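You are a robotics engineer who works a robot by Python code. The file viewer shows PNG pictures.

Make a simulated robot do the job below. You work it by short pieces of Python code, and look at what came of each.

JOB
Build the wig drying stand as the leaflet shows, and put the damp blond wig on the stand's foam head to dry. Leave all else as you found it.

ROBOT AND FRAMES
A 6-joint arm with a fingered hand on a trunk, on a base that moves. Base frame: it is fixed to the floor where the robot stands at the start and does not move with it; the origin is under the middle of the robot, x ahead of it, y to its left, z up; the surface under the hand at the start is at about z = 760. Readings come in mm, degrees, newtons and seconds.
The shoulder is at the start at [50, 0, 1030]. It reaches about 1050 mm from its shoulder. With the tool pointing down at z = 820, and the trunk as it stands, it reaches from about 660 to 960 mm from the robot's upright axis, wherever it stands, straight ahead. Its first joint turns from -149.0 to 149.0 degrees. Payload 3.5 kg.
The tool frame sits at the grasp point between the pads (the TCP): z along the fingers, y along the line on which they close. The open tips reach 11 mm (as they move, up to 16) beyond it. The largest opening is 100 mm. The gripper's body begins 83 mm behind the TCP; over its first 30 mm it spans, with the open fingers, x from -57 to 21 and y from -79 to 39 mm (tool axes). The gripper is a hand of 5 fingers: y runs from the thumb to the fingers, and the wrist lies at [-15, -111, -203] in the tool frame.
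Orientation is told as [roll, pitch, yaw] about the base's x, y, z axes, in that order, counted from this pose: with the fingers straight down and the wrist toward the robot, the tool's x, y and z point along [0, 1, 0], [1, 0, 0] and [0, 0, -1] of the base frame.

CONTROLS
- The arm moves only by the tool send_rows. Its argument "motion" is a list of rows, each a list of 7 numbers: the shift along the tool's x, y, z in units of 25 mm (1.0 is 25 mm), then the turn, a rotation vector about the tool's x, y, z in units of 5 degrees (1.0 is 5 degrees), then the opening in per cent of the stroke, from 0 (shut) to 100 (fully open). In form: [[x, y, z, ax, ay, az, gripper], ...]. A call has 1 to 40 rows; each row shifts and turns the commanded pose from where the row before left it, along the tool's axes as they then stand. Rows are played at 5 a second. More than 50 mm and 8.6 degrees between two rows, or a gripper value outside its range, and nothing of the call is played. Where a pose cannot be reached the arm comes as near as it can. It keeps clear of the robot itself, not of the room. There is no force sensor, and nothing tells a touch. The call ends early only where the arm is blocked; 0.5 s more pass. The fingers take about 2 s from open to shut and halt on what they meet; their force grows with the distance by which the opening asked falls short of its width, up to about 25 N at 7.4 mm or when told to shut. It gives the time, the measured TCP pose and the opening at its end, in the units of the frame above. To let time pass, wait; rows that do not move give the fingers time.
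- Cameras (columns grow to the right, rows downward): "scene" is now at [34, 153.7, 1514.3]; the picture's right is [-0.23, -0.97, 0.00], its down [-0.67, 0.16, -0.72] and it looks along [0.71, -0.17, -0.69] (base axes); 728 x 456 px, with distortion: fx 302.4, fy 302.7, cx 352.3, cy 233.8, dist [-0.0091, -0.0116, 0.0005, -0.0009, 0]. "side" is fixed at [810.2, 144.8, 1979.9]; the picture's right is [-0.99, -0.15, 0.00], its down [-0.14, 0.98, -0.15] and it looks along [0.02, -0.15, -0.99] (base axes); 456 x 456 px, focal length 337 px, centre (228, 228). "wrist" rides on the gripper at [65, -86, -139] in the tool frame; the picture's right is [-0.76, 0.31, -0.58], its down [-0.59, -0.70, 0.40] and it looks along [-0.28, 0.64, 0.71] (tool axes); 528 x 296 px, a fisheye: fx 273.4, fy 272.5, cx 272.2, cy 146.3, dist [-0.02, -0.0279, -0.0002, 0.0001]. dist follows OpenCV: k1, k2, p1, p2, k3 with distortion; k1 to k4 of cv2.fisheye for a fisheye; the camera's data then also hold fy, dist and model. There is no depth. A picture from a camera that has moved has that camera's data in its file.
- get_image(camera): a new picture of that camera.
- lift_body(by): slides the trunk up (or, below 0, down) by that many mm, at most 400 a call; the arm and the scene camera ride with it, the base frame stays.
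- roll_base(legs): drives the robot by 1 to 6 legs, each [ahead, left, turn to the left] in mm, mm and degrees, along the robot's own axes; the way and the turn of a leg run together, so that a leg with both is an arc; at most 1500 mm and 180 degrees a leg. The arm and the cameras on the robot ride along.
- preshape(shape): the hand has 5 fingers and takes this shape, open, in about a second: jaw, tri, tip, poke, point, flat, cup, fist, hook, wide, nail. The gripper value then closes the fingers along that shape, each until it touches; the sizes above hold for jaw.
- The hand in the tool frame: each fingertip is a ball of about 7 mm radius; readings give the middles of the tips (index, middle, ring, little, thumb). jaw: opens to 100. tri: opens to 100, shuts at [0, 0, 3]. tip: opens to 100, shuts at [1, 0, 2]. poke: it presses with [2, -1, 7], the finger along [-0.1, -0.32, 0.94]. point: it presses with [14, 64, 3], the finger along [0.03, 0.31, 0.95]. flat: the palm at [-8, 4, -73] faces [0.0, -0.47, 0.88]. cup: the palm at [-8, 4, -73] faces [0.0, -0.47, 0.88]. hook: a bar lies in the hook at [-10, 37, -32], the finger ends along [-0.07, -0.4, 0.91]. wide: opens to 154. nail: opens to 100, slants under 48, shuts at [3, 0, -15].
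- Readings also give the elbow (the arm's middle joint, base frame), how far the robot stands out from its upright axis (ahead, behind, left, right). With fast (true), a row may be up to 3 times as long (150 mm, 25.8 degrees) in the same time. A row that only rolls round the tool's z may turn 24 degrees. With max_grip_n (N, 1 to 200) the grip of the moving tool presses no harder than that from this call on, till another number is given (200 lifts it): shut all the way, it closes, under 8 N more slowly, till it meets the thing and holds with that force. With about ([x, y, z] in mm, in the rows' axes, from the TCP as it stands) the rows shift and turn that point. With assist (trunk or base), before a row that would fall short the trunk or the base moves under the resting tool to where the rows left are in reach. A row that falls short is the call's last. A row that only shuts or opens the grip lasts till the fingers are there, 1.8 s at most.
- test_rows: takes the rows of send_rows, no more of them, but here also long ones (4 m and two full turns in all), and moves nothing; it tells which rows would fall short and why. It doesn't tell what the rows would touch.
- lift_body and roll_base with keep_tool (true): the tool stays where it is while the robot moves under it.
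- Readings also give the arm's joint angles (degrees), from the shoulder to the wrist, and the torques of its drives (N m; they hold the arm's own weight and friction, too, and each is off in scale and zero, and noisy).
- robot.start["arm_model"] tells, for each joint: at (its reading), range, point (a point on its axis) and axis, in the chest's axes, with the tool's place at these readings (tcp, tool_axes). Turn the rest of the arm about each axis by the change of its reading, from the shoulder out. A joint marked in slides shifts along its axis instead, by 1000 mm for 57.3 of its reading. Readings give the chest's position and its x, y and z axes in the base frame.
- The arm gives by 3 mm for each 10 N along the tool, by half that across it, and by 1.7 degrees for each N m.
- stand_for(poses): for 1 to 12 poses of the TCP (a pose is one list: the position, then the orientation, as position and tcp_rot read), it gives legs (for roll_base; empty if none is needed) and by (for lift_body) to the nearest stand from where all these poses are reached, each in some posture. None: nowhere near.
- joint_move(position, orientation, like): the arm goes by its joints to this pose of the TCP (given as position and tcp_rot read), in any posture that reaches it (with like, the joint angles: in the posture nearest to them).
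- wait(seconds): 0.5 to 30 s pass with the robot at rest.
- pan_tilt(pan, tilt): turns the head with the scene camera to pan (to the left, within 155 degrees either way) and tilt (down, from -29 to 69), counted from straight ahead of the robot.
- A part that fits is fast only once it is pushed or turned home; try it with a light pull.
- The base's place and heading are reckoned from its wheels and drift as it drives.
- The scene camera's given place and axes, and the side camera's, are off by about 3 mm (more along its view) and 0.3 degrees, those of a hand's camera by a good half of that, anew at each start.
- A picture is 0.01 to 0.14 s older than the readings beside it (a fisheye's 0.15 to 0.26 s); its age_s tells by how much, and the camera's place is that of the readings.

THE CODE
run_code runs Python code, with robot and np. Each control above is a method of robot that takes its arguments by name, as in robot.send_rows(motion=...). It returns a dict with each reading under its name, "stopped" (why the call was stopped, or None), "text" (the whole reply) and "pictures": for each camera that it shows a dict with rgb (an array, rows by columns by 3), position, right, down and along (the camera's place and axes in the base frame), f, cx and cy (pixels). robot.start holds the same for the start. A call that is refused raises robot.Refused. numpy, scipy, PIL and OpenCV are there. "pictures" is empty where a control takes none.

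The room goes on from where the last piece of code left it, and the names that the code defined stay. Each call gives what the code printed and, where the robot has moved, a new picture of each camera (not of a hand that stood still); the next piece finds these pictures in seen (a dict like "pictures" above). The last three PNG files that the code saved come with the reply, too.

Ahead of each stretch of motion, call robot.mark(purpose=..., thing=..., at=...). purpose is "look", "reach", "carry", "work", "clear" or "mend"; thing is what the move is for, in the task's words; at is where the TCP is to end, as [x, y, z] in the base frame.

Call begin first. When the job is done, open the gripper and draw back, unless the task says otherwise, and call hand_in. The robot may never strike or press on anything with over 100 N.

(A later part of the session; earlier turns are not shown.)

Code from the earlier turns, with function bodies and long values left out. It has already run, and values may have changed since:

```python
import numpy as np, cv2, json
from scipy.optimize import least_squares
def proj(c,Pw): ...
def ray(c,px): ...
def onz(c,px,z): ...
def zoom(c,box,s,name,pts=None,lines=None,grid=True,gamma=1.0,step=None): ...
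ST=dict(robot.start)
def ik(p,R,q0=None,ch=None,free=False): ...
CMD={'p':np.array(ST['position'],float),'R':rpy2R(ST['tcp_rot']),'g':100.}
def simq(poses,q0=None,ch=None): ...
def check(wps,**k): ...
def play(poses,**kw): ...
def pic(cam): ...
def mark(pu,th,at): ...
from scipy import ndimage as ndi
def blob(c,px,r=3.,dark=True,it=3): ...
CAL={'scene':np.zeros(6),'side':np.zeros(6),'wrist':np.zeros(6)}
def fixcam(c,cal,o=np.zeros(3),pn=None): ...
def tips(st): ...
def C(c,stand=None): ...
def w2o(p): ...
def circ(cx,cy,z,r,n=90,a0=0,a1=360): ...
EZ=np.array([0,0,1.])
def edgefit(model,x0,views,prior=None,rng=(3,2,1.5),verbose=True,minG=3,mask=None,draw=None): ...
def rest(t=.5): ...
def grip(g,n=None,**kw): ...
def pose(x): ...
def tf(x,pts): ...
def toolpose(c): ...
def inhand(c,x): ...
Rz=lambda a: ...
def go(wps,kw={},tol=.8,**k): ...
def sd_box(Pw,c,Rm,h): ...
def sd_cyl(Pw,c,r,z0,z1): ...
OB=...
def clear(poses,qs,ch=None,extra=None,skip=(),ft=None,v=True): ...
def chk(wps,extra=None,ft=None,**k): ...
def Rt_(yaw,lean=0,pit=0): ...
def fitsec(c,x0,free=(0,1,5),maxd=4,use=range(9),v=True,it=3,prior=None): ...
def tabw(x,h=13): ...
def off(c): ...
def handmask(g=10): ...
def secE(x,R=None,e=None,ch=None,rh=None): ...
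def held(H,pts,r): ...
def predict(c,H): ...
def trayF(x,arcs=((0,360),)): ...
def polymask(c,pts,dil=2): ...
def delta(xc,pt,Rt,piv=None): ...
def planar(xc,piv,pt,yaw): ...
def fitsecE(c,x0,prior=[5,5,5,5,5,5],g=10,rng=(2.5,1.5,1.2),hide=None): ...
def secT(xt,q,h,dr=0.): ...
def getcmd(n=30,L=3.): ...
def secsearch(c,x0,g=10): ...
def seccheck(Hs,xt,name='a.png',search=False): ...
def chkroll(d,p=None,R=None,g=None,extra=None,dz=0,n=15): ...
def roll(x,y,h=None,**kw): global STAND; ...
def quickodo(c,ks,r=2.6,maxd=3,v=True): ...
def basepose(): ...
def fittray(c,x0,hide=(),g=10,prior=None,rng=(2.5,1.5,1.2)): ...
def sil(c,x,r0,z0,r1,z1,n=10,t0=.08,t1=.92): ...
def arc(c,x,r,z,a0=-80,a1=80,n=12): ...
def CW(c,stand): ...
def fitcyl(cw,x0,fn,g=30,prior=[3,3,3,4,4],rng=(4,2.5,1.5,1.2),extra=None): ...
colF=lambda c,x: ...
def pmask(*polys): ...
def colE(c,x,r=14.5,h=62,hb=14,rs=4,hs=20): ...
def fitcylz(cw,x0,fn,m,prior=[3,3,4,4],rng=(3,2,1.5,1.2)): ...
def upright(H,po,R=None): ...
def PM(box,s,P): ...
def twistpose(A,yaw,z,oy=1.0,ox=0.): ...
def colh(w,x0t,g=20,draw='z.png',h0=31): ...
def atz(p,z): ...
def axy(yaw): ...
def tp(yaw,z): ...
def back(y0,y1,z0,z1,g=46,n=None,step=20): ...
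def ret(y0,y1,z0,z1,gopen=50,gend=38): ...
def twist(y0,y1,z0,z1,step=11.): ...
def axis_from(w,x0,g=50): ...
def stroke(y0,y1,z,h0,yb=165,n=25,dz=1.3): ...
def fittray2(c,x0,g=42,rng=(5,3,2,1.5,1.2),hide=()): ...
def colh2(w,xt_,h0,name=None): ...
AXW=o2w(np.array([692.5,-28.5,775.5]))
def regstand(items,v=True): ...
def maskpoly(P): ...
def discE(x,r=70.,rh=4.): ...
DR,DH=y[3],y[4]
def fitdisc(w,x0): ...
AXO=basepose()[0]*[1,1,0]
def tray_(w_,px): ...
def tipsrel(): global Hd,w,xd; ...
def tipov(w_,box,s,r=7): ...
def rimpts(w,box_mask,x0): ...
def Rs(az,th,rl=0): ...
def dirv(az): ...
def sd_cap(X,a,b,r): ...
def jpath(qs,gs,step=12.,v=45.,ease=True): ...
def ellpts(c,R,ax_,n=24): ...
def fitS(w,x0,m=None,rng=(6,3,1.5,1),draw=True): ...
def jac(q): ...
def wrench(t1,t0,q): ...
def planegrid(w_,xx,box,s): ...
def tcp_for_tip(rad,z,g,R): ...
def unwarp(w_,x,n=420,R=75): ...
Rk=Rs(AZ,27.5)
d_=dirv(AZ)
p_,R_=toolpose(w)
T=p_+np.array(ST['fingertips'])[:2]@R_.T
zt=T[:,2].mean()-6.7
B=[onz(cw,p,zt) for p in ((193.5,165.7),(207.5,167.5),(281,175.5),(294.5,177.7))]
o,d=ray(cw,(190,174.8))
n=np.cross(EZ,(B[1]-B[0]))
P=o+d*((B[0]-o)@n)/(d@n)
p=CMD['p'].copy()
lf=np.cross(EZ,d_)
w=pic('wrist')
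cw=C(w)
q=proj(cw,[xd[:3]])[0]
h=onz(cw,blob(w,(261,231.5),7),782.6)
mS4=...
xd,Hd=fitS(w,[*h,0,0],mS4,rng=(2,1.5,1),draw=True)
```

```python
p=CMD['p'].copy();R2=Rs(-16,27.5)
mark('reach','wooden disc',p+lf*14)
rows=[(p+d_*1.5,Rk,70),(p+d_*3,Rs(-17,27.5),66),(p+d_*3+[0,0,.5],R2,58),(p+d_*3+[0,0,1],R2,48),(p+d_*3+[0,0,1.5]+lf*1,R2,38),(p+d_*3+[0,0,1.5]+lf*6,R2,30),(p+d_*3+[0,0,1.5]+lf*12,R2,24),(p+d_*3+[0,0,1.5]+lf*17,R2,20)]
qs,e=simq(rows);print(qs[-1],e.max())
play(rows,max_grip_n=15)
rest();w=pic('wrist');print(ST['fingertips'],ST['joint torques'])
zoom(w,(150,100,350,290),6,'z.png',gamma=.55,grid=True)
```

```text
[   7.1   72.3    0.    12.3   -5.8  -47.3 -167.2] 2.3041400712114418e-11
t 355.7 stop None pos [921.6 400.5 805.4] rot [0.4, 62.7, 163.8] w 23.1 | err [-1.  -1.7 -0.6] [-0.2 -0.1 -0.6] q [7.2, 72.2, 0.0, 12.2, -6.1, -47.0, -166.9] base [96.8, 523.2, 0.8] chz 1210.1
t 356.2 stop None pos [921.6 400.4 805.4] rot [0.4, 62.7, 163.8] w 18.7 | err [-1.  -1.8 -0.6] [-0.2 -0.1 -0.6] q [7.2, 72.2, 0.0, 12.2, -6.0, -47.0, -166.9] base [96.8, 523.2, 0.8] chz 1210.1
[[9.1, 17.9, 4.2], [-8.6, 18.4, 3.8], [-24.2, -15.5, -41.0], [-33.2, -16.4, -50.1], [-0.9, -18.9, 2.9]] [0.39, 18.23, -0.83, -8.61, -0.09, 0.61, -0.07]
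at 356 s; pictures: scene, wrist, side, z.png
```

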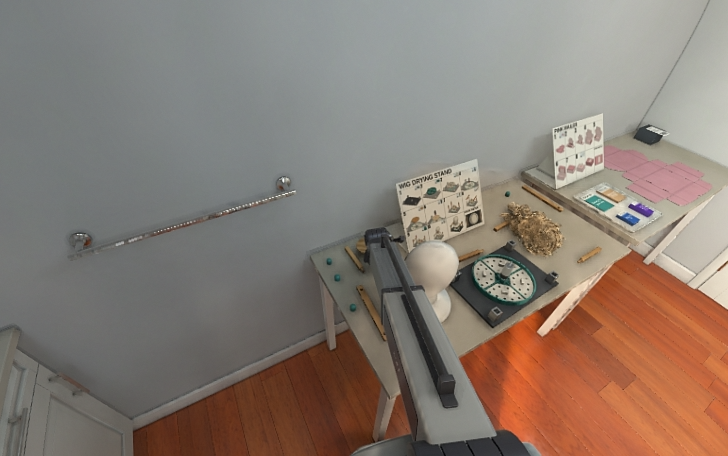

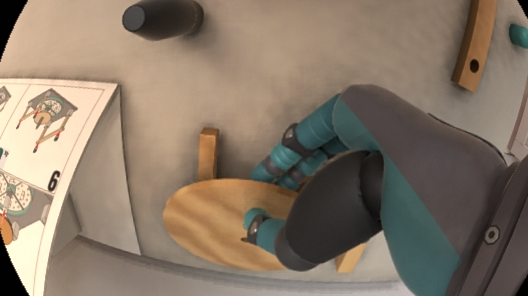

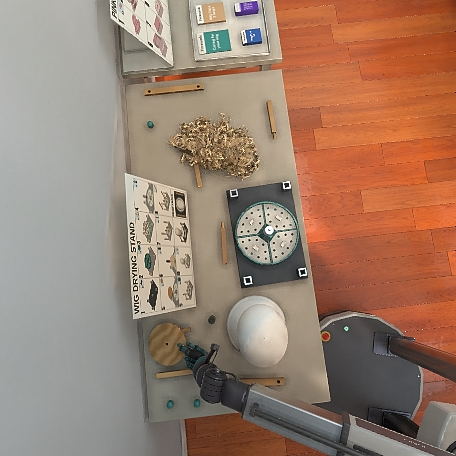

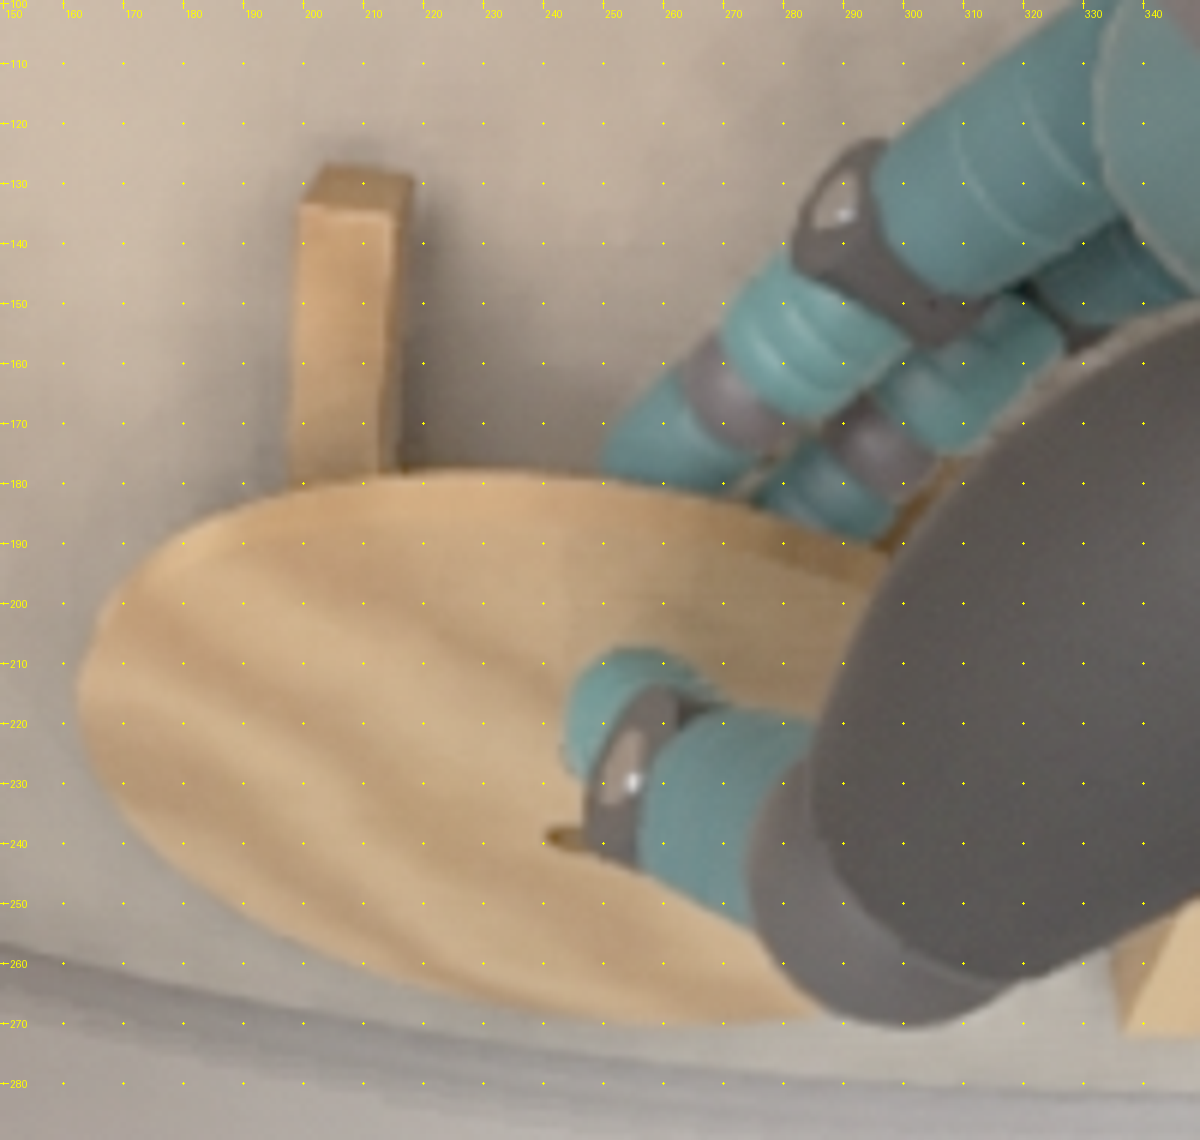

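```python
DT=6.6
def discS(c,x,hole=True):
    po,Ro=pose(x);cl=Ro.T@(np.array(c['position'])-po);a0=np.arctan2(cl[1],cl[0]);lim=np.degrees(np.arccos(DR/np.hypot(cl[0],cl[1])))
    def ar(a,b,z,n,r=DR):
        t=a0+np.radians(np.linspace(a,b,n));return po+np.c_[r*np.cos(t),r*np.sin(t),np.full(n,z)]@Ro.T
    E=[(ar(lim+3,360-lim-3,-.3,70),0),(ar(-lim+3,lim-3,-DT+.2,50),0),(ar(-35,35,-.3,20),0)]
    if hole:E.append((ar(0,345,0,24,DH),0))
    return E
def fitS2(w,x0,m,rng=(5,3,1.5,1),draw=True,multi=True,pr=[8,8,8,8,8]):
    cw=C(w);best=None;g=ndi.gaussian_gradient_magnitude(cw['rgb'].astype(float)[...,0]-cw['rgb'].astype(float)[...,2],1.0)
    starts=[np.array(x0[:5],float)]
    if multi:starts+=[starts[0]+np.random.RandomState(k).randn(5)*[4,3,2,3,3] for k in range(6)]
    for s0 in starts:
        y=edgefit(lambda z:[discS(cw,[*z,0])],s0,[cw],prior=pr,rng=rng,mask=[m],verbose=False)
        P=np.vstack([proj(cw,e[0]) for e in discS(cw,[*y,0])[:2]]);P=P[(P[:,1]<294)&(P[:,1]>1)&(P[:,0]<526)];P=P[~m[P[:,1].astype(int),P[:,0].astype(int)]]
        sc_=ndi.map_coordinates(g,[P[:,1],P[:,0]],order=1).mean()
        if best is None or sc_>best[0]:best=(sc_,y)
    x=np.r_[edgefit(lambda z:[discS(cw,[*z,0])],best[1],[cw],prior=pr,rng=(1.5,1),mask=[m]),0];H=inhand(w,x)
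    T=np.array(w['st']['fingertips']);L=(T-H[0])@H[1];print('in tool',H[0].round(1),H[1][:,2].round(3),'tips h',L[[0,1,4],2].round(1),'radial',np.linalg.norm(L[[0,1,4],:2],axis=1).round(1))
    if draw:zoom(cw,(120,110,340,296),6,'z.png',gamma=.7,grid=False,lines=[e[0] for e in discS(cw,x)])
    return x,H
w_S6=w;cw=C(w);h=onz(cw,(245.5,239.3),789);print(h)
mS5=maskpoly([(246,176),(270,140),(334,90),(528,150),(528,296),(284,296),(282,268),(272,257),(245,243),(245,234),(241,225),(244,208),(262,205),(284,215),(296,194),(272,186),(248,183)])
xd,Hd=fitS2(w,[*h,0,11,0],mS5)
```

```text
[978.  407.8 789. ]
code166:3: RuntimeWarning: invalid value encountered in arccos
  po,Ro=pose(x);cl=Ro.T@(np.array(c['position'])-po);a0=np.arctan2(cl[1],cl[0]);lim=np.degrees(np.arccos(DR/np.hypot(cl[0],cl[1])))
fit [958.07, 411.52, 812.92, -1.34, 19.23] sd [1.99, 0.3, 1.93, 0.13, 0.42] n 51 med px 0.16
in tool [-20.1 -21.1  25.6] [-0.1 -1.  -0.2] tips h [-38.2 -36.6  -0.8] radial [37.  28.7 29.8]
at 356 s; pictures: z.png
```

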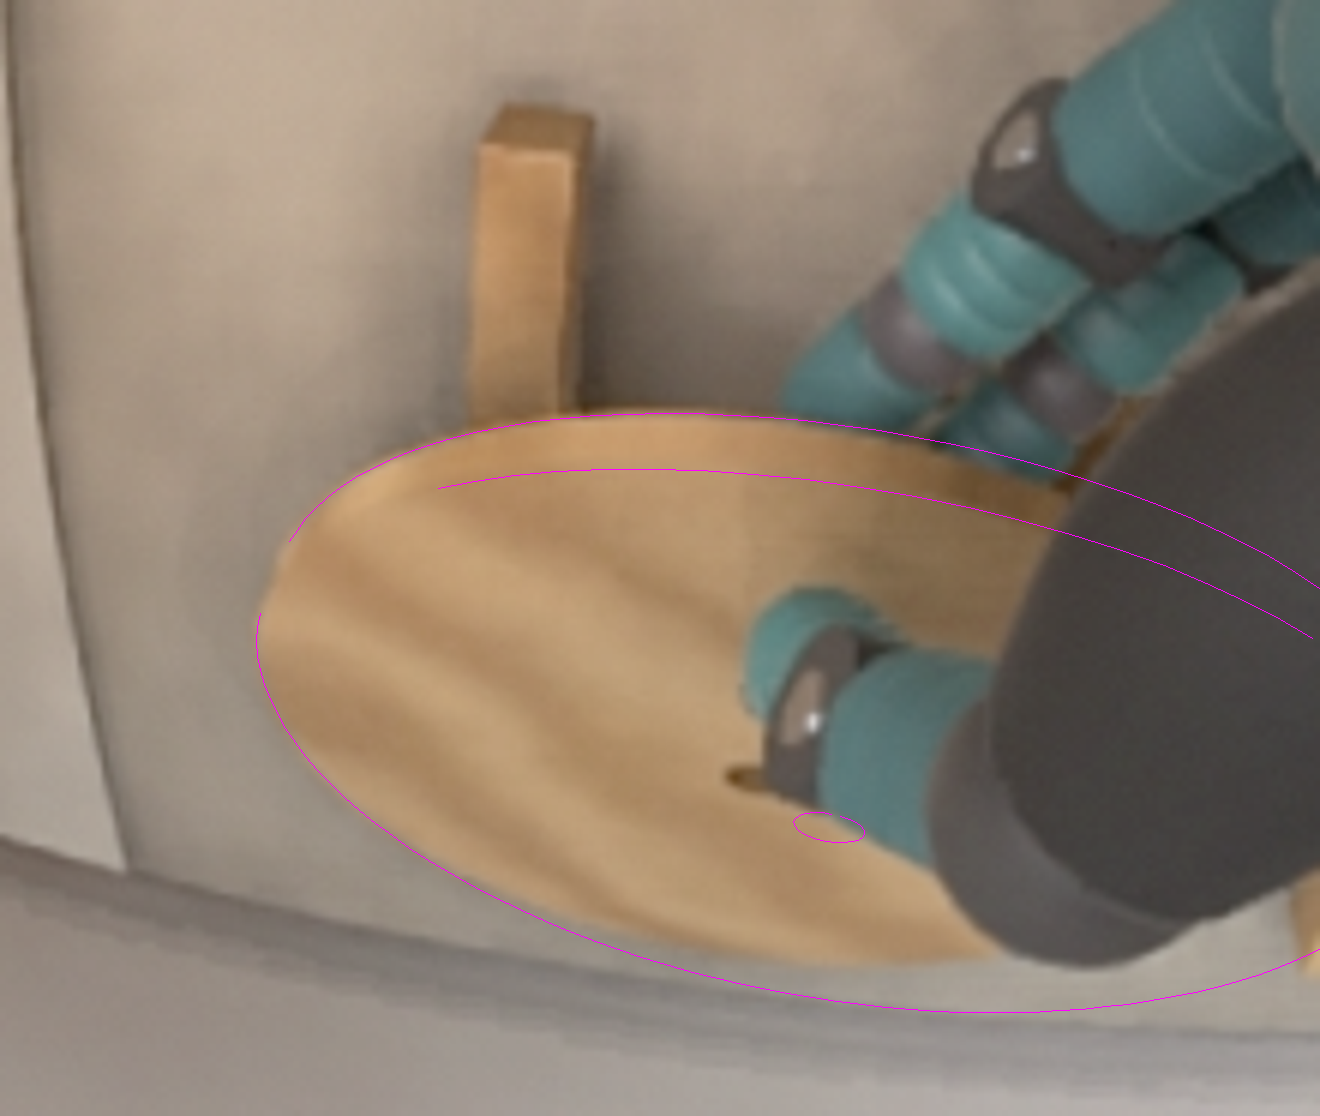

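```python
def curvefit(cw,model,x0,pts,prior):
    """pts: list of (edge index, pixel list)"""
    x0=np.array(x0,float)
    def f(x):
        E=model(x);r=[]
        for k,P in pts:
            Q=proj(cw,E[k][0] if isinstance(E[k],tuple) else E[k])
            for p in np.array(P,float):
                if len(Q)==1:r+=list(Q[0]-p);continue
                a,b=Q[:-1],Q[1:];t=np.clip(((p-a)*(b-a)).sum(1)/(((b-a)**2).sum(1)+1e-9),0,1);r.append(np.linalg.norm(a+t[:,None]*(b-a)-p,axis=1).min())
        return np.r_[np.array(r)/.4,(x-x0)/prior]
    r=least_squares(f,x0,loss='soft_l1');print('curvefit',r.x.round(2),(r.fun[:-len(x0)]*.4).round(1));return r.x
y=curvefit(cw,lambda z:discS(cw,[*z,0])+[np.array([z[:3]])],[*h,0,11],[(0,[(162.3,216),(170,235),(190,251),(210,260.5),(240,268),(270,270)]),(1,[(175,192),(190,183),(215,178),(240,178),(265,182),(285,187.5)]),(4,[(245.3,239.3)])],[10,10,10,10,10])
xd,Hd=fitS2(w,[*y,0],mS5,rng=(1.5,1),multi=False)
```

```text
curvefit [978.8 407.8 788.3  -3.7  16. ] [ 0.   0.3  0.1  0.   0.2  0.1  0.8  0.2  0.3  0.2  0.2  0.2 -0.1 -0. ]
fit [978.49, 408.18, 788.92, -4.05, 16.02] sd [0.37, 0.07, 0.37, 0.1, 0.1] n 83 med px 0.11
in tool [-22.7  -9.1  54.8] [-0.1 -1.  -0.2] tips h [-19.5 -17.3  17.8] radial [62.7 57.1 54.3]
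at 356 s; pictures: z.png
```

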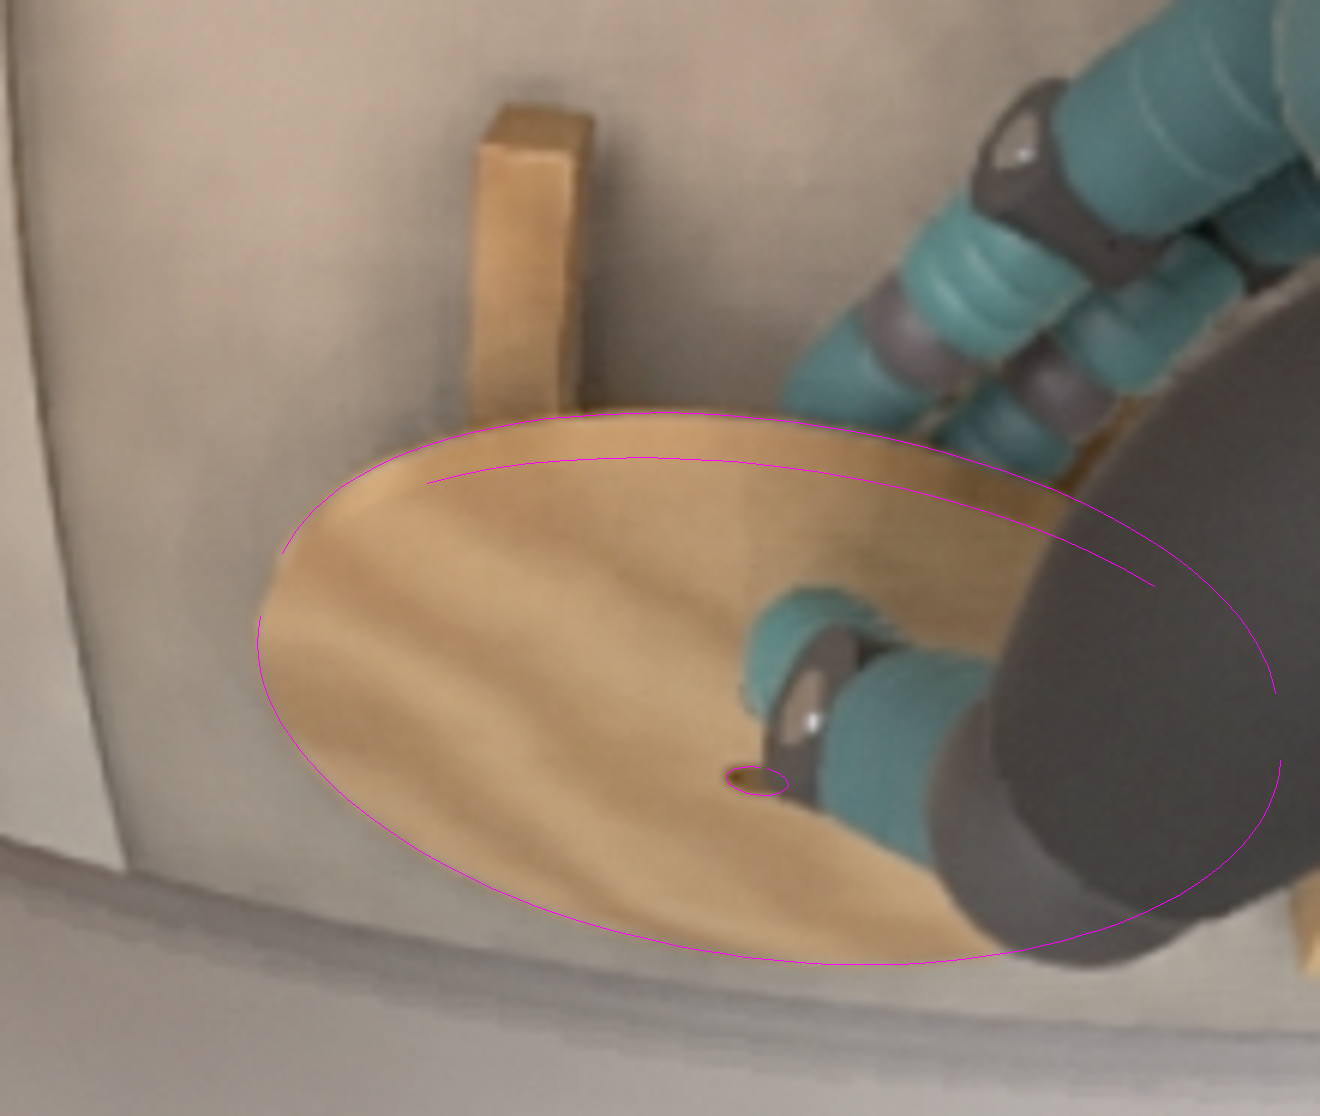

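```python
grip(0,18);rest(.5);print(ST['fingertips'])
w=pic('wrist');zoom(w,(150,100,350,290),6,'z.png',gamma=.55,grid=True)
```

```text
t 357.8 stop None pos [921.7 400.3 805.4] rot [0.4, 62.8, 163.9] w 2.4 | err [-0.9 -1.9 -0.6] [-0.3 -0.2 -0.5] q [7.2, 72.2, 0.0, 12.2, -6.1, -47.0, -166.9] base [96.8, 523.2, 0.8] chz 1210.1
tips [[9.1, 5.7, 2.0], [-11.1, 8.6, 2.9], [-23.3, -18.6, -47.2], [-31.9, -17.7, -56.1], [0.0, -8.4, 1.3]]
t 358.3 stop None pos [921.7 400.3 805.3] rot [0.4, 62.8, 163.9] w 2.6 | err [-0.9 -1.9 -0.7] [-0.3 -0.2 -0.5] q [7.2, 72.2, 0.0, 12.2, -6.1, -47.0, -166.8] base [96.8, 523.2, 0.8] chz 1210.1
[[9.1, 5.7, 2.0], [-11.1, 8.6, 2.9], [-23.0, -18.8, -53.3], [-31.7, -17.2, -61.2], [0.0, -8.4, 1.3]]
at 358 s; pictures: scene, wrist, side, z.png
```

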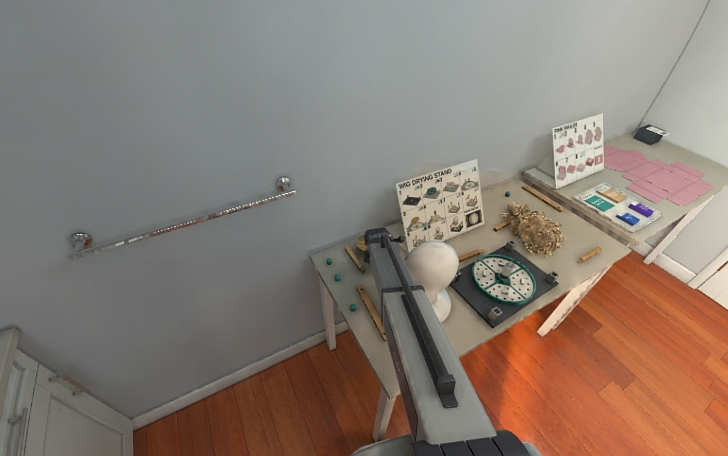

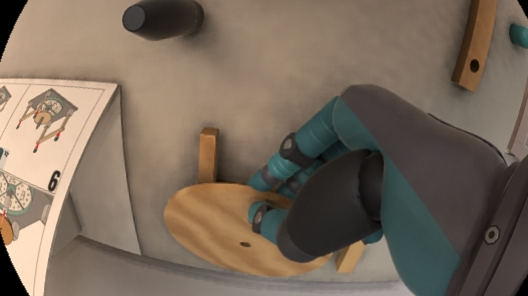

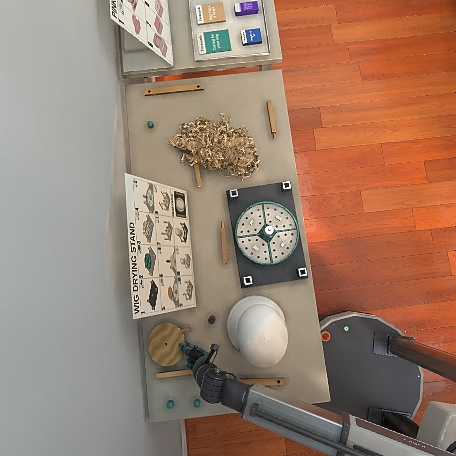

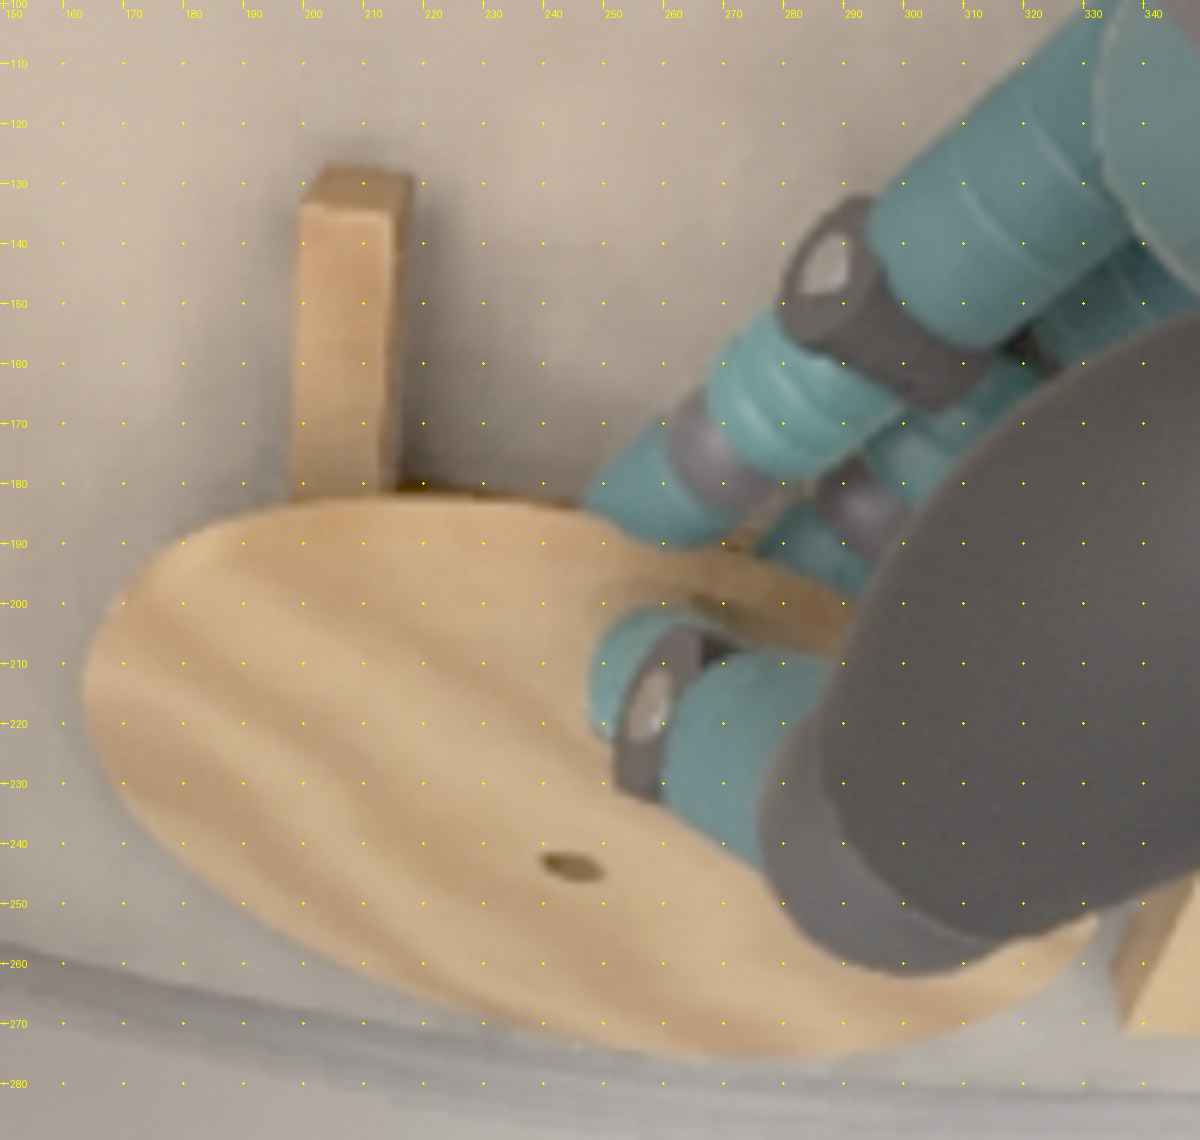

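```python
w_S7=w;cw=C(w)
mS6=maskpoly([(243,182),(270,145),(334,90),(528,150),(528,296),(345,296),(334,250),(322,258),(302,265),(282,258),(272,246),(249,233),(245,218),(248,203),(262,198),(288,204),(292,200),(274,194),(258,193)])
y=curvefit(cw,lambda z:discS(cw,[*z,0])+[np.array([z[:3]])],xd[:5],[(0,[(163,215),(172,235),(190,251.5),(210,262),(240,272),(280,275.5),(310,269.5),(325,261)]),(1,[(175,193),(190,185),(215,182),(238,183.7)]),(4,[(244.7,244)])],[10,10,10,10,10])
xd,Hd=fitS2(w,[*y,0],mS6,rng=(1.5,1),multi=False)
```

```text
curvefit [981.  408.2 791.8   0.4  17.3] [ 0.3  0.4  0.2  0.1  0.2  0.1  0.3  0.   0.3  0.5  0.1  0.3 -0.1  0. ]
fit [979.99, 408.37, 793.03, 0.68, 17.83] sd [0.18, 0.06, 0.16, 0.07, 0.07] n 116 med px 0.15
in tool [-23.5 -13.3  54.1] [-0.1 -1.  -0.2] tips h [-12.2 -13.7   2.5] radial [63.1 55.3 57.9]
at 358 s; pictures: z.png
```

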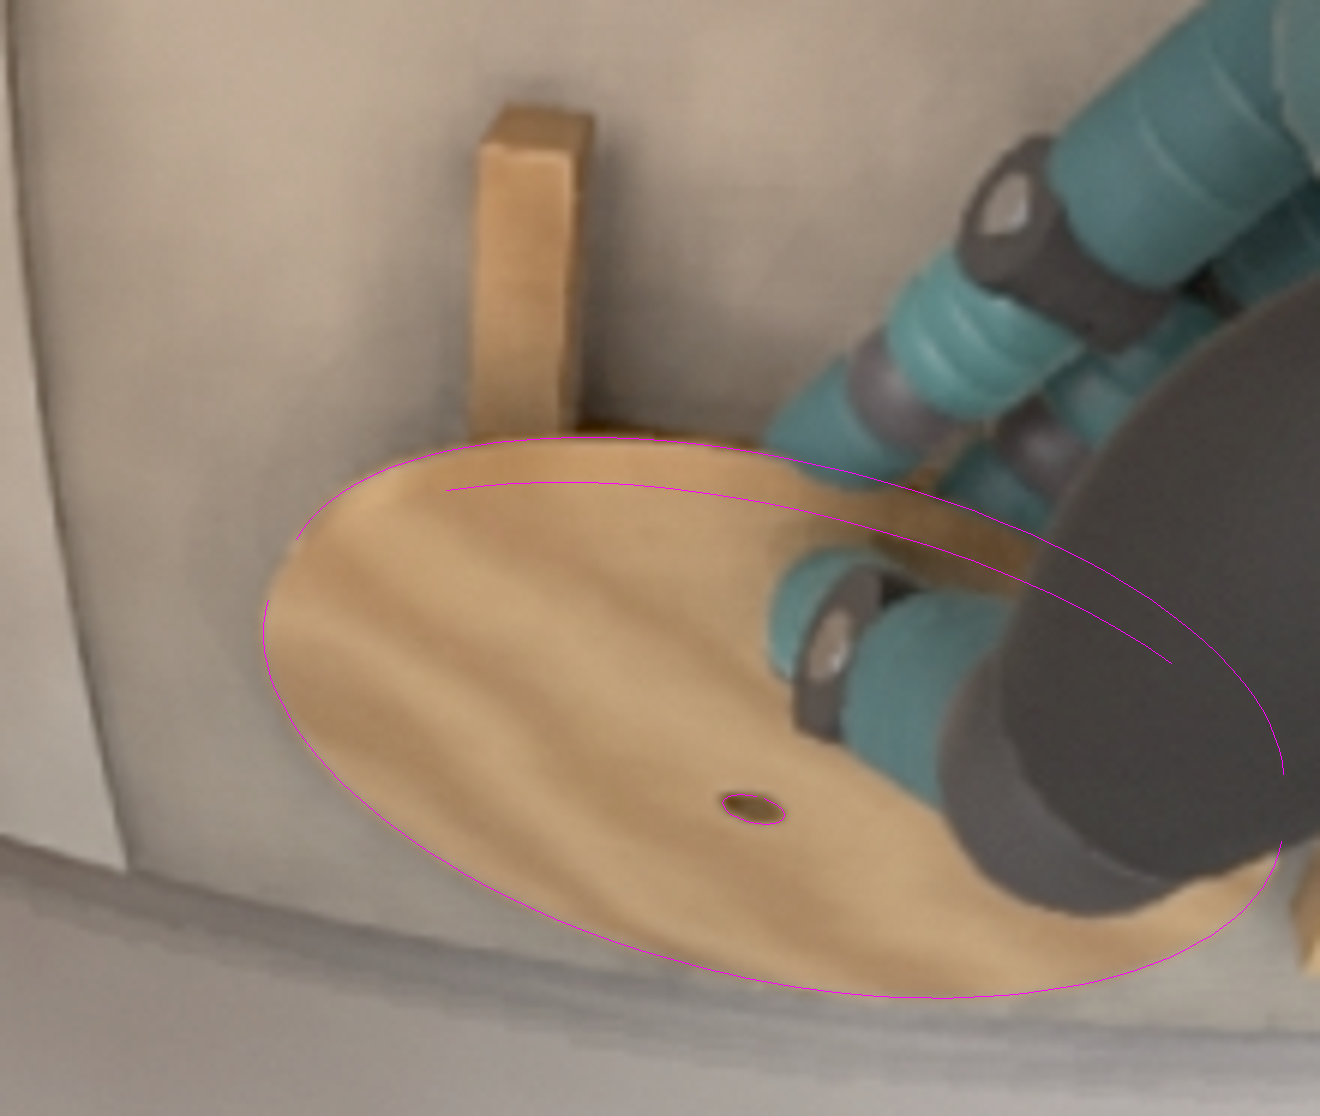

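```python
p=CMD['p'].copy()
mark('carry','wooden disc',atz(AXO-dirv(-52)*55,865))
wps=[(p+[0,0,12],Rs(-17,25),0),(p+[0,0,60]-d_*4,Rs(-22,13),0)]
chk(wps,v=12,w=3);go(wps,v=12,w=3)
rest();w=pic('wrist');print(ST['fingertips'],ST['joint torques'])
zoom(w,(130,100,360,296),6,'z.png',gamma=.55,grid=True)
```

```text
7 rows; max ik err 0.0 qmin [   4.7   72.4    0.     9.6  -20.   -46.3 -166.3] qmax [   7.    73.     0.    12.    -6.5  -36.  -149.6] max step [0.5 0.2 0.  0.5 3.  2.2 3.6] end [   4.7   73.     0.     9.6  -20.   -36.  -149.6]
clear {'table': (35, 0, 12), 'head': (37, 0, 23), 'postA': (36, 0, 2)}
t 360.2 stop None pos [917.3 402.2 867.7] rot [0.8, 77.2, 158.7] w 0.6 | err [-1.4 -1.3  1.7] [-0.2 -0.1 -0.1] q [4.9, 73.1, 0.0, 9.6, -20.0, -36.1, -149.7] base [96.8, 523.2, 0.8] chz 1210.1
t 360.7 stop None pos [917.3 402.1 867.6] rot [0.7, 77.2, 158.6] w 0.9 | err [-1.4 -1.4  1.6] [-0.2 -0.1 -0.1] q [4.9, 73.1, 0.0, 9.6, -20.0, -36.1, -149.7] base [96.8, 523.2, 0.8] chz 1210.1
[[7.7, 5.2, 1.0], [-8.8, 8.1, 2.5], [-23.3, -19.3, -55.1], [-32.6, -17.5, -63.4], [-0.8, -8.9, 1.8]] [0.49, 17.49, -0.82, -8.49, -0.31, 0.87, -0.08]
at 361 s; pictures: scene, wrist, side, z.png
```

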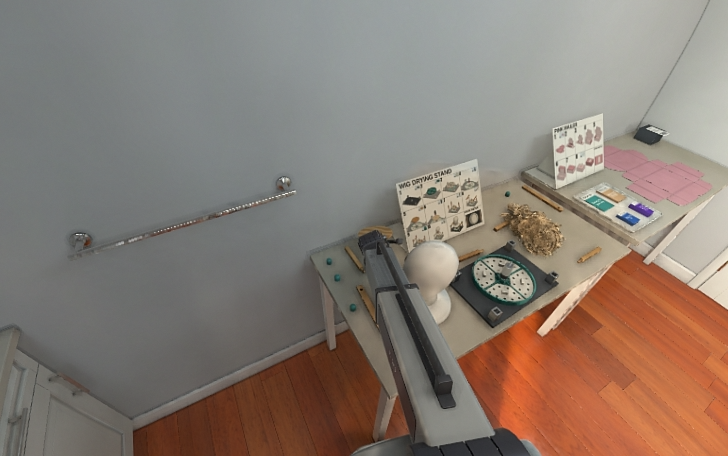

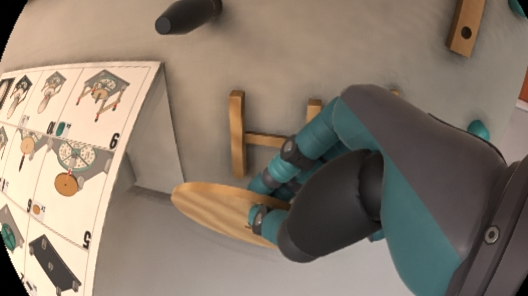

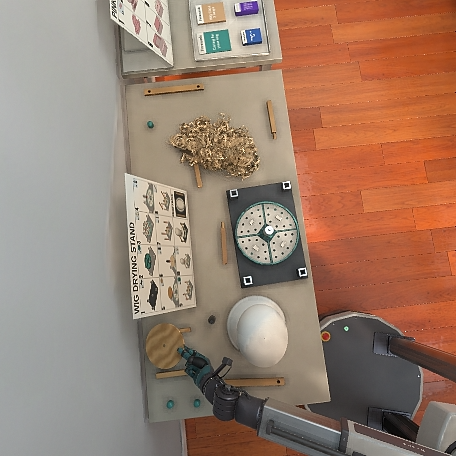

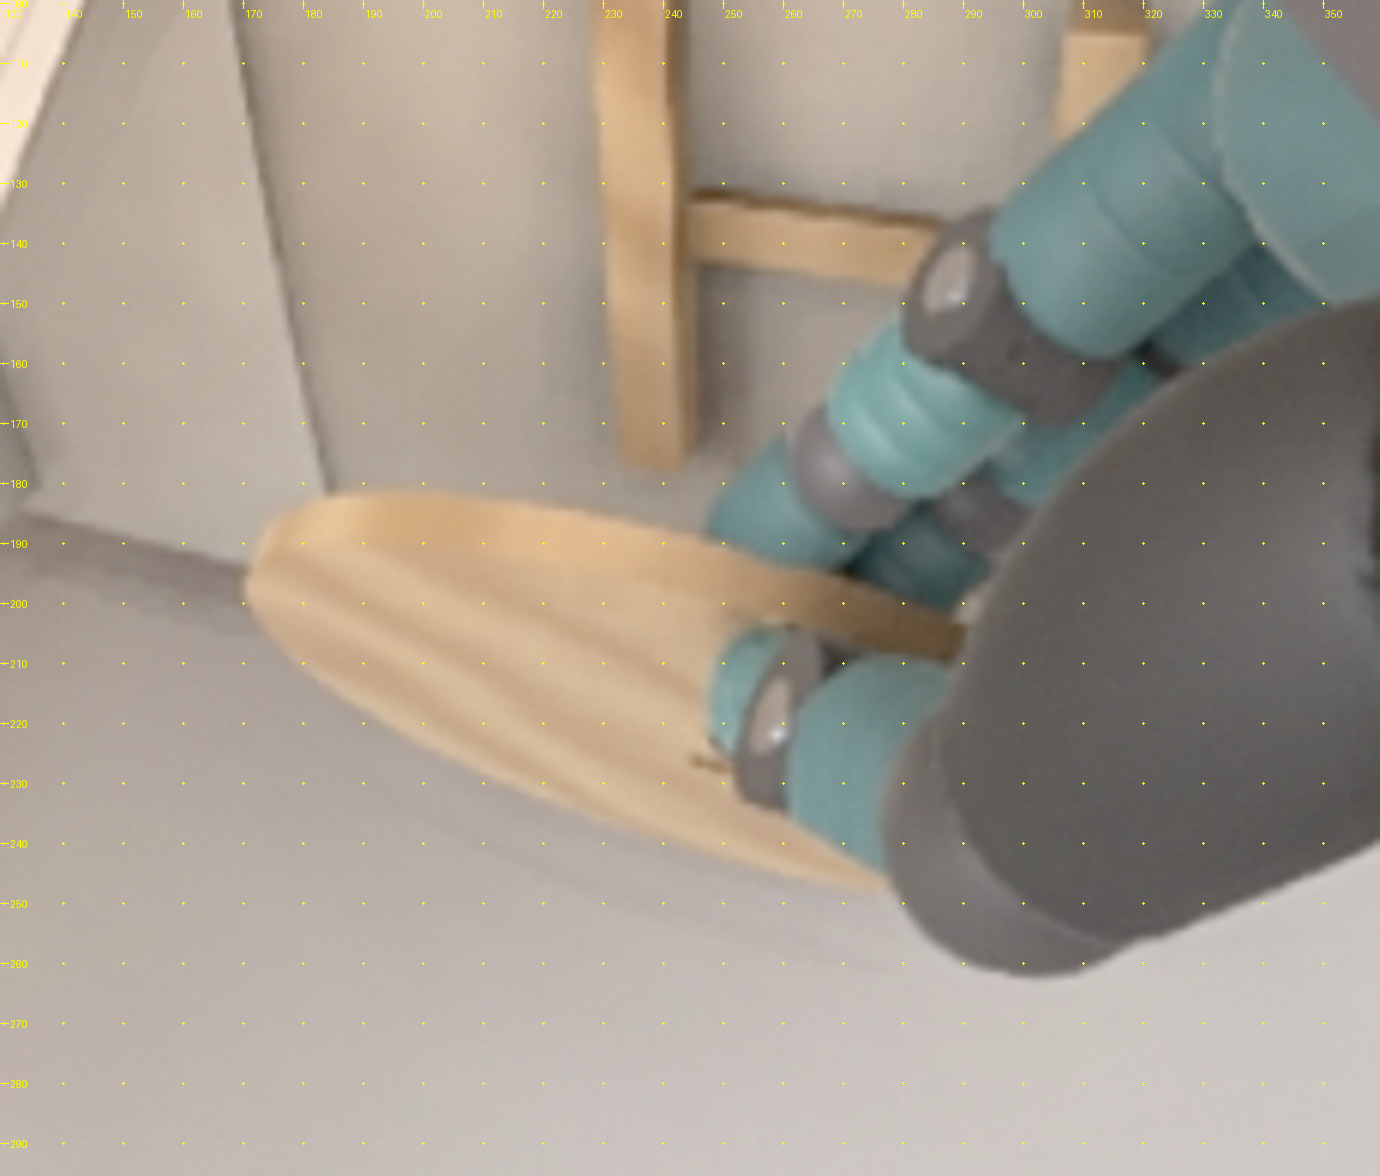

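```python
w_S8=w;cw=C(w)
mS7=maskpoly([(244,186),(270,145),(334,90),(528,150),(528,296),(345,296),(282,262),(274,246),(250,234),(246,222),(246,208),(258,202),(288,207),(292,203),(270,195),(256,193)])
p_,R_=toolpose(w);g0=p_+R_@np.array([-23,5,56])
y=curvefit(cw,lambda z:discS(cw,[*z,0])+[np.array([z[:3]])],[*g0,5,20],[(0,[(170.3,198),(178,210),(190,218.5),(210,228),(230,236),(255,244),(272,247.5)]),(1,[(178,184),(195,181),(215,183),(240,188.5)]),(2,[(200,191),(220,194)]),(4,[(249,227)])],[15,15,15,15,15])
xd,Hd=fitS2(w,[*y,0],mS7,rng=(1.5,1),multi=False)
sd=pic('side');cs_=C(sd)
y=edgefit(lambda z:[[(tf([z[0],z[1],xd[2],xd[3],xd[4],0],circ(0,0,-2,DR,60)),0)]],xd[:2],[cs_],prior=[8,8],rng=(2,1.5));print('side',y)
```

```text
curvefit [975.4 400.9 850.9  -2.   20.8] [ 0.5  0.5  0.5  0.3  0.2  0.3  0.1  0.1  0.8  0.5  0.2  0.5  0.4 -0.1  0.8]
fit [977.19, 400.93, 849.44, -1.99, 20.41] sd [1.08, 0.31, 0.78, 0.1, 0.1] n 83 med px 0.15
in tool [-22.4   3.1  57.7] [-0.2 -1.   0.1] tips h [-12.3 -12.3   3. ] radial [63.1 55.8 61.1]
fit [977.75, 404.99] sd [0.25, 0.29] n 59 med px 0.25
side [977.8 405. ]
at 361 s; pictures: z.png
```

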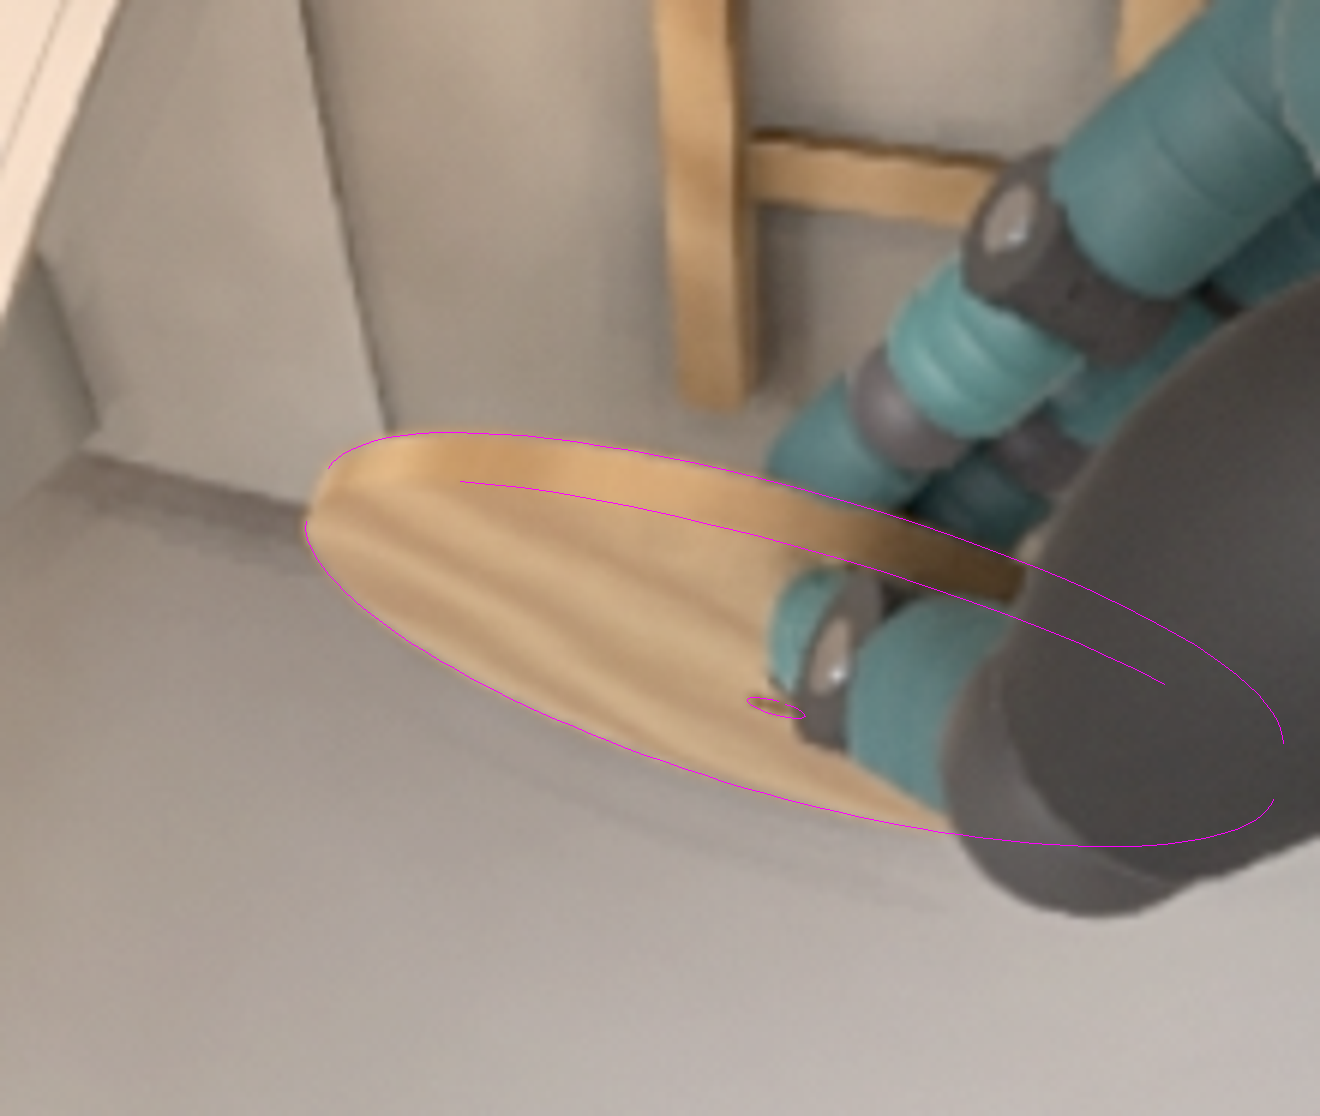

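```python
sdA=sd;sdw=fixcam(sd,CAL['side'])
def align(n,az):
    """tool orientation that puts the tool-frame vector n upright, tool z toward azimuth az"""
    n=np.array(n,float)/np.linalg.norm(n);f=np.array([0,0,1.]);f=f-n*(f@n);f/=np.linalg.norm(f);l=np.cross(n,f)
    return Rz(az)@np.array([f,l,n])
OB['tray']=lambda X:sd_cyl(X,AXW,113,761,800)
OB['plate']=lambda X:sd_box(X,atz(AXW,768),Rz(17),np.array([118,178,7.5]))
for az in (-46,-50,-54,-58):
    R=align(Hd[1][:,2],az);p=atz(AXO,868)-R@Hd[0]
    q,e=ik(p,R,q0=[40,66,0,5,-30,-15,-140]);b=clear([(p,R,6)],[q],v=False);print(az,p.round(),q,round(e,1),{k:v for k,v in b.items() if v[0]<50})
q=proj(sdw,[atz(AXW,861)])[0]
zoom(sdw,(q[0]-12,q[1]-12,q[0]+12,q[1]+12),30,'z.png',lines=[circ(*AXW[:2],861,14.8,30),circ(*AXW[:2],879,4,30)],grid=False)
```

```text
-46 [642.   4. 862.] [  45.    63.3    0.     5.     0.7   -4.4 -172. ] 22.1 {'sockets': (15, 0, 4), 'stud': (36, 0, 12), 'tray': (15, 0, 16), 'plate': (37, 0, 0)}
-50 [644.   8. 862.] [  45.2   63.2    0.     4.9    2.4   -4.2 -172. ] 3.0 {'sockets': (16, 0, 4), 'stud': (36, 0, 12), 'tray': (15, 0, 16), 'plate': (37, 0, 0)}
-54 [646.  11. 862.] [  43.4   63.2    0.     5.   -44.4   -6.1 -122.4] 0.0 {'sockets': (19, 0, 4), 'stud': (36, 0, 12), 'tray': (15, 0, 16), 'plate': (37, 0, 0)}
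-58 [649.  15. 862.] [  41.3   63.4    0.     5.1  -63.1  -10.6 -100.8] 0.0 {'sockets': (24, 0, 4), 'stud': (37, 0, 12), 'tray': (15, 0, 16), 'plate': (37, 0, 0)}
at 361 s; pictures: z.png
```

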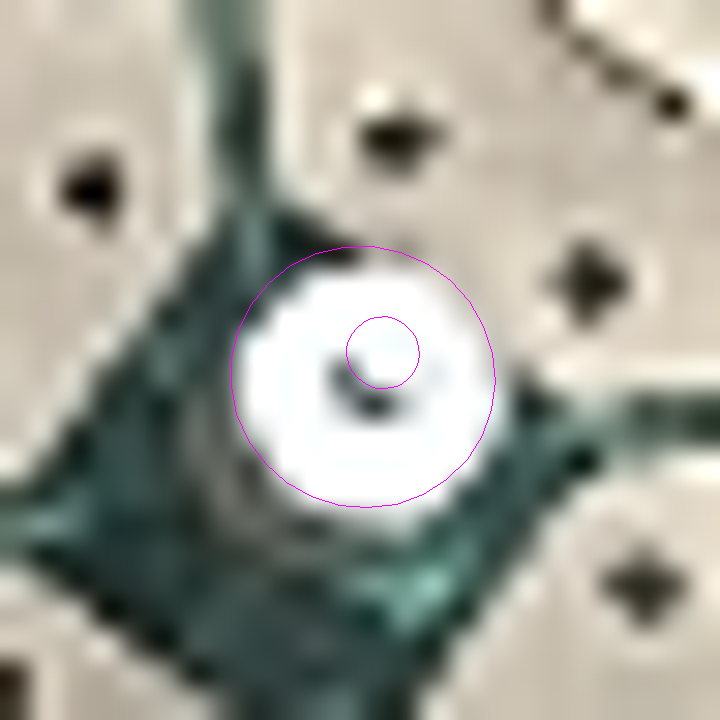

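```python
y=edgefit(lambda z:[[(circ(z[0],z[1],860.5,z[2],40),0)]],[694,-36.5,14.8],[sdw],prior=[3,3,2],rng=(1.5,1));AXW=np.array([(y[0]+694)/2,(y[1]-36.7)/2,775.5]);AXO=w2o(AXW)*[1,1,0];print(AXW,AXO);COLS=y
for az in (-60,-63,-66,-70):
    R=align(Hd[1][:,2],az);out=[]
    for z in (868,900,940):
        p=atz(AXO,z)-R@Hd[0];q,e=ik(p,R,q0=[40,66,0,5,-60,-15,-100]);b=clear([(p,R,6)],[q],v=False);out.append((q[4:].round(),{k:v[0] for k,v in b.items() if v[0]<50 and k in('head','sockets')}))
    print(az,out)
AZP=-63;Rp=align(Hd[1][:,2],AZP);pT=atz(AXO,922)-Rp@Hd[0]
p=CMD['p'].copy();n_=Hd[1][:,2]
wps=[(p+[-10,0,110],align(n_,-27),0),(np.array([865,340,1110.]),align(n_,-38),0),(np.array([745,130,1110.]),align(n_,-56),0),(pT+[8,-3,90],Rp,0),(pT,Rp,0)]
ex=held(Hd,circ(0,0,-3,64,16),9)
ps,qs=check(wps,v=34,w=3.5);clear(ps,qs,extra=ex);print(qs[:,4:].round()[::2].tolist())
```

```text
fit [694.05, -36.21, 14.19] sd [0.25, 0.25, 0.18] n 40 med px 0.08
[694.  -36.5 775.5] [698.4 -21.5   0. ]
-60 [(array([-67., -13., -96.]), {'sockets': 26}), (array([ -56.,  -15., -106.]), {'sockets': 42}), (array([ -46.,  -17., -117.]), {})]
-63 [(array([-70., -17., -90.]), {'head': 36, 'sockets': 29}), (array([-61., -18., -99.]), {'head': 42, 'sockets': 44}), (array([ -52.,  -20., -109.]), {})]
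-66 [(array([-71., -21., -87.]), {'head': 22, 'sockets': 33}), (array([-64., -22., -94.]), {'head': 28, 'sockets': 47}), (array([ -56.,  -24., -103.]), {'head': 42})]
-70 [(array([-72., -26., -84.]), {'head': 4, 'sockets': 39}), (array([-66., -27., -90.]), {'head': 10}), (array([-60., -29., -97.]), {'head': 26})]
28 rows; max ik err 0.0 qmin [   3.8   68.7    0.     2.5  -56.1  -38.9 -148.2] qmax [  38.7   89.2    0.     9.3  -20.8  -19.3 -104.8] max step [2.7 3.3 0.  0.6 5.2 3.2 5.6] end [  38.7   68.7    0.     4.2  -56.1  -19.3 -104.8]
clear {'leaflet': (31, 7, 47), 'wall': (43, 0, 37), 'head': (33, 3, 9), 'stud': (44, 27, 12)}
[[-21.0, -35.0, -148.0], [-25.0, -31.0, -142.0], [-31.0, -27.0, -133.0], [-40.0, -24.0, -123.0], [-39.0, -30.0, -123.0], [-37.0, -36.0, -125.0], [-37.0, -39.0, -125.0], [-36.0, -39.0, -125.0], [-36.0, -39.0, -126.0], [-36.0, -38.0, -126.0], [-37.0, -34.0, -125.0], [-38.0, -29.0, -124.0], [-43.0, -25.0, -119.0], [-53.0, -20.0, -108.0]]
at 361 s; pictures: none, as the robot has not moved
```

```python
go(wps,v=32,w=3.3)
rest();w=pic('wrist');sd=pic('side');print(ST['fingertips'],ST['joint torques'])
zoom(w,(100,60,360,296),5.5,'z.png',gamma=.7,grid=True)
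```

```text
t 366.9 stop None pos [650.3  18.9 915.6] rot [-119.9, 79.1, -2.6] w 1.5 | err [-1.9 -0.5 -0.4] [ 0.1 -0.2 -0.1] q [38.8, 68.8, 0.0, 4.2, -55.8, -19.4, -104.9] base [96.8, 523.2, 0.8] chz 1208.9
t 367.4 stop None pos [650.4  18.6 915.4] rot [-119.2, 79.2, -2.1] w 1.5 | err [-1.8 -0.8 -0.6] [ 0.2 -0.1 -0.3] q [38.8, 68.8, 0.0, 4.2, -55.4, -19.5, -105.3] base [96.8, 523.2, 0.8] chz 1208.9
[[7.5, 5.6, 2.6], [-7.8, 7.7, 3.5], [-23.3, -19.3, -55.1], [-32.6, -17.5, -63.4], [-0.5, -9.0, 2.6]] [0.35, 15.54, -0.85, -10.05, -0.31, 0.57, -0.11]
at 367 s; pictures: scene, wrist, side, z.png
```

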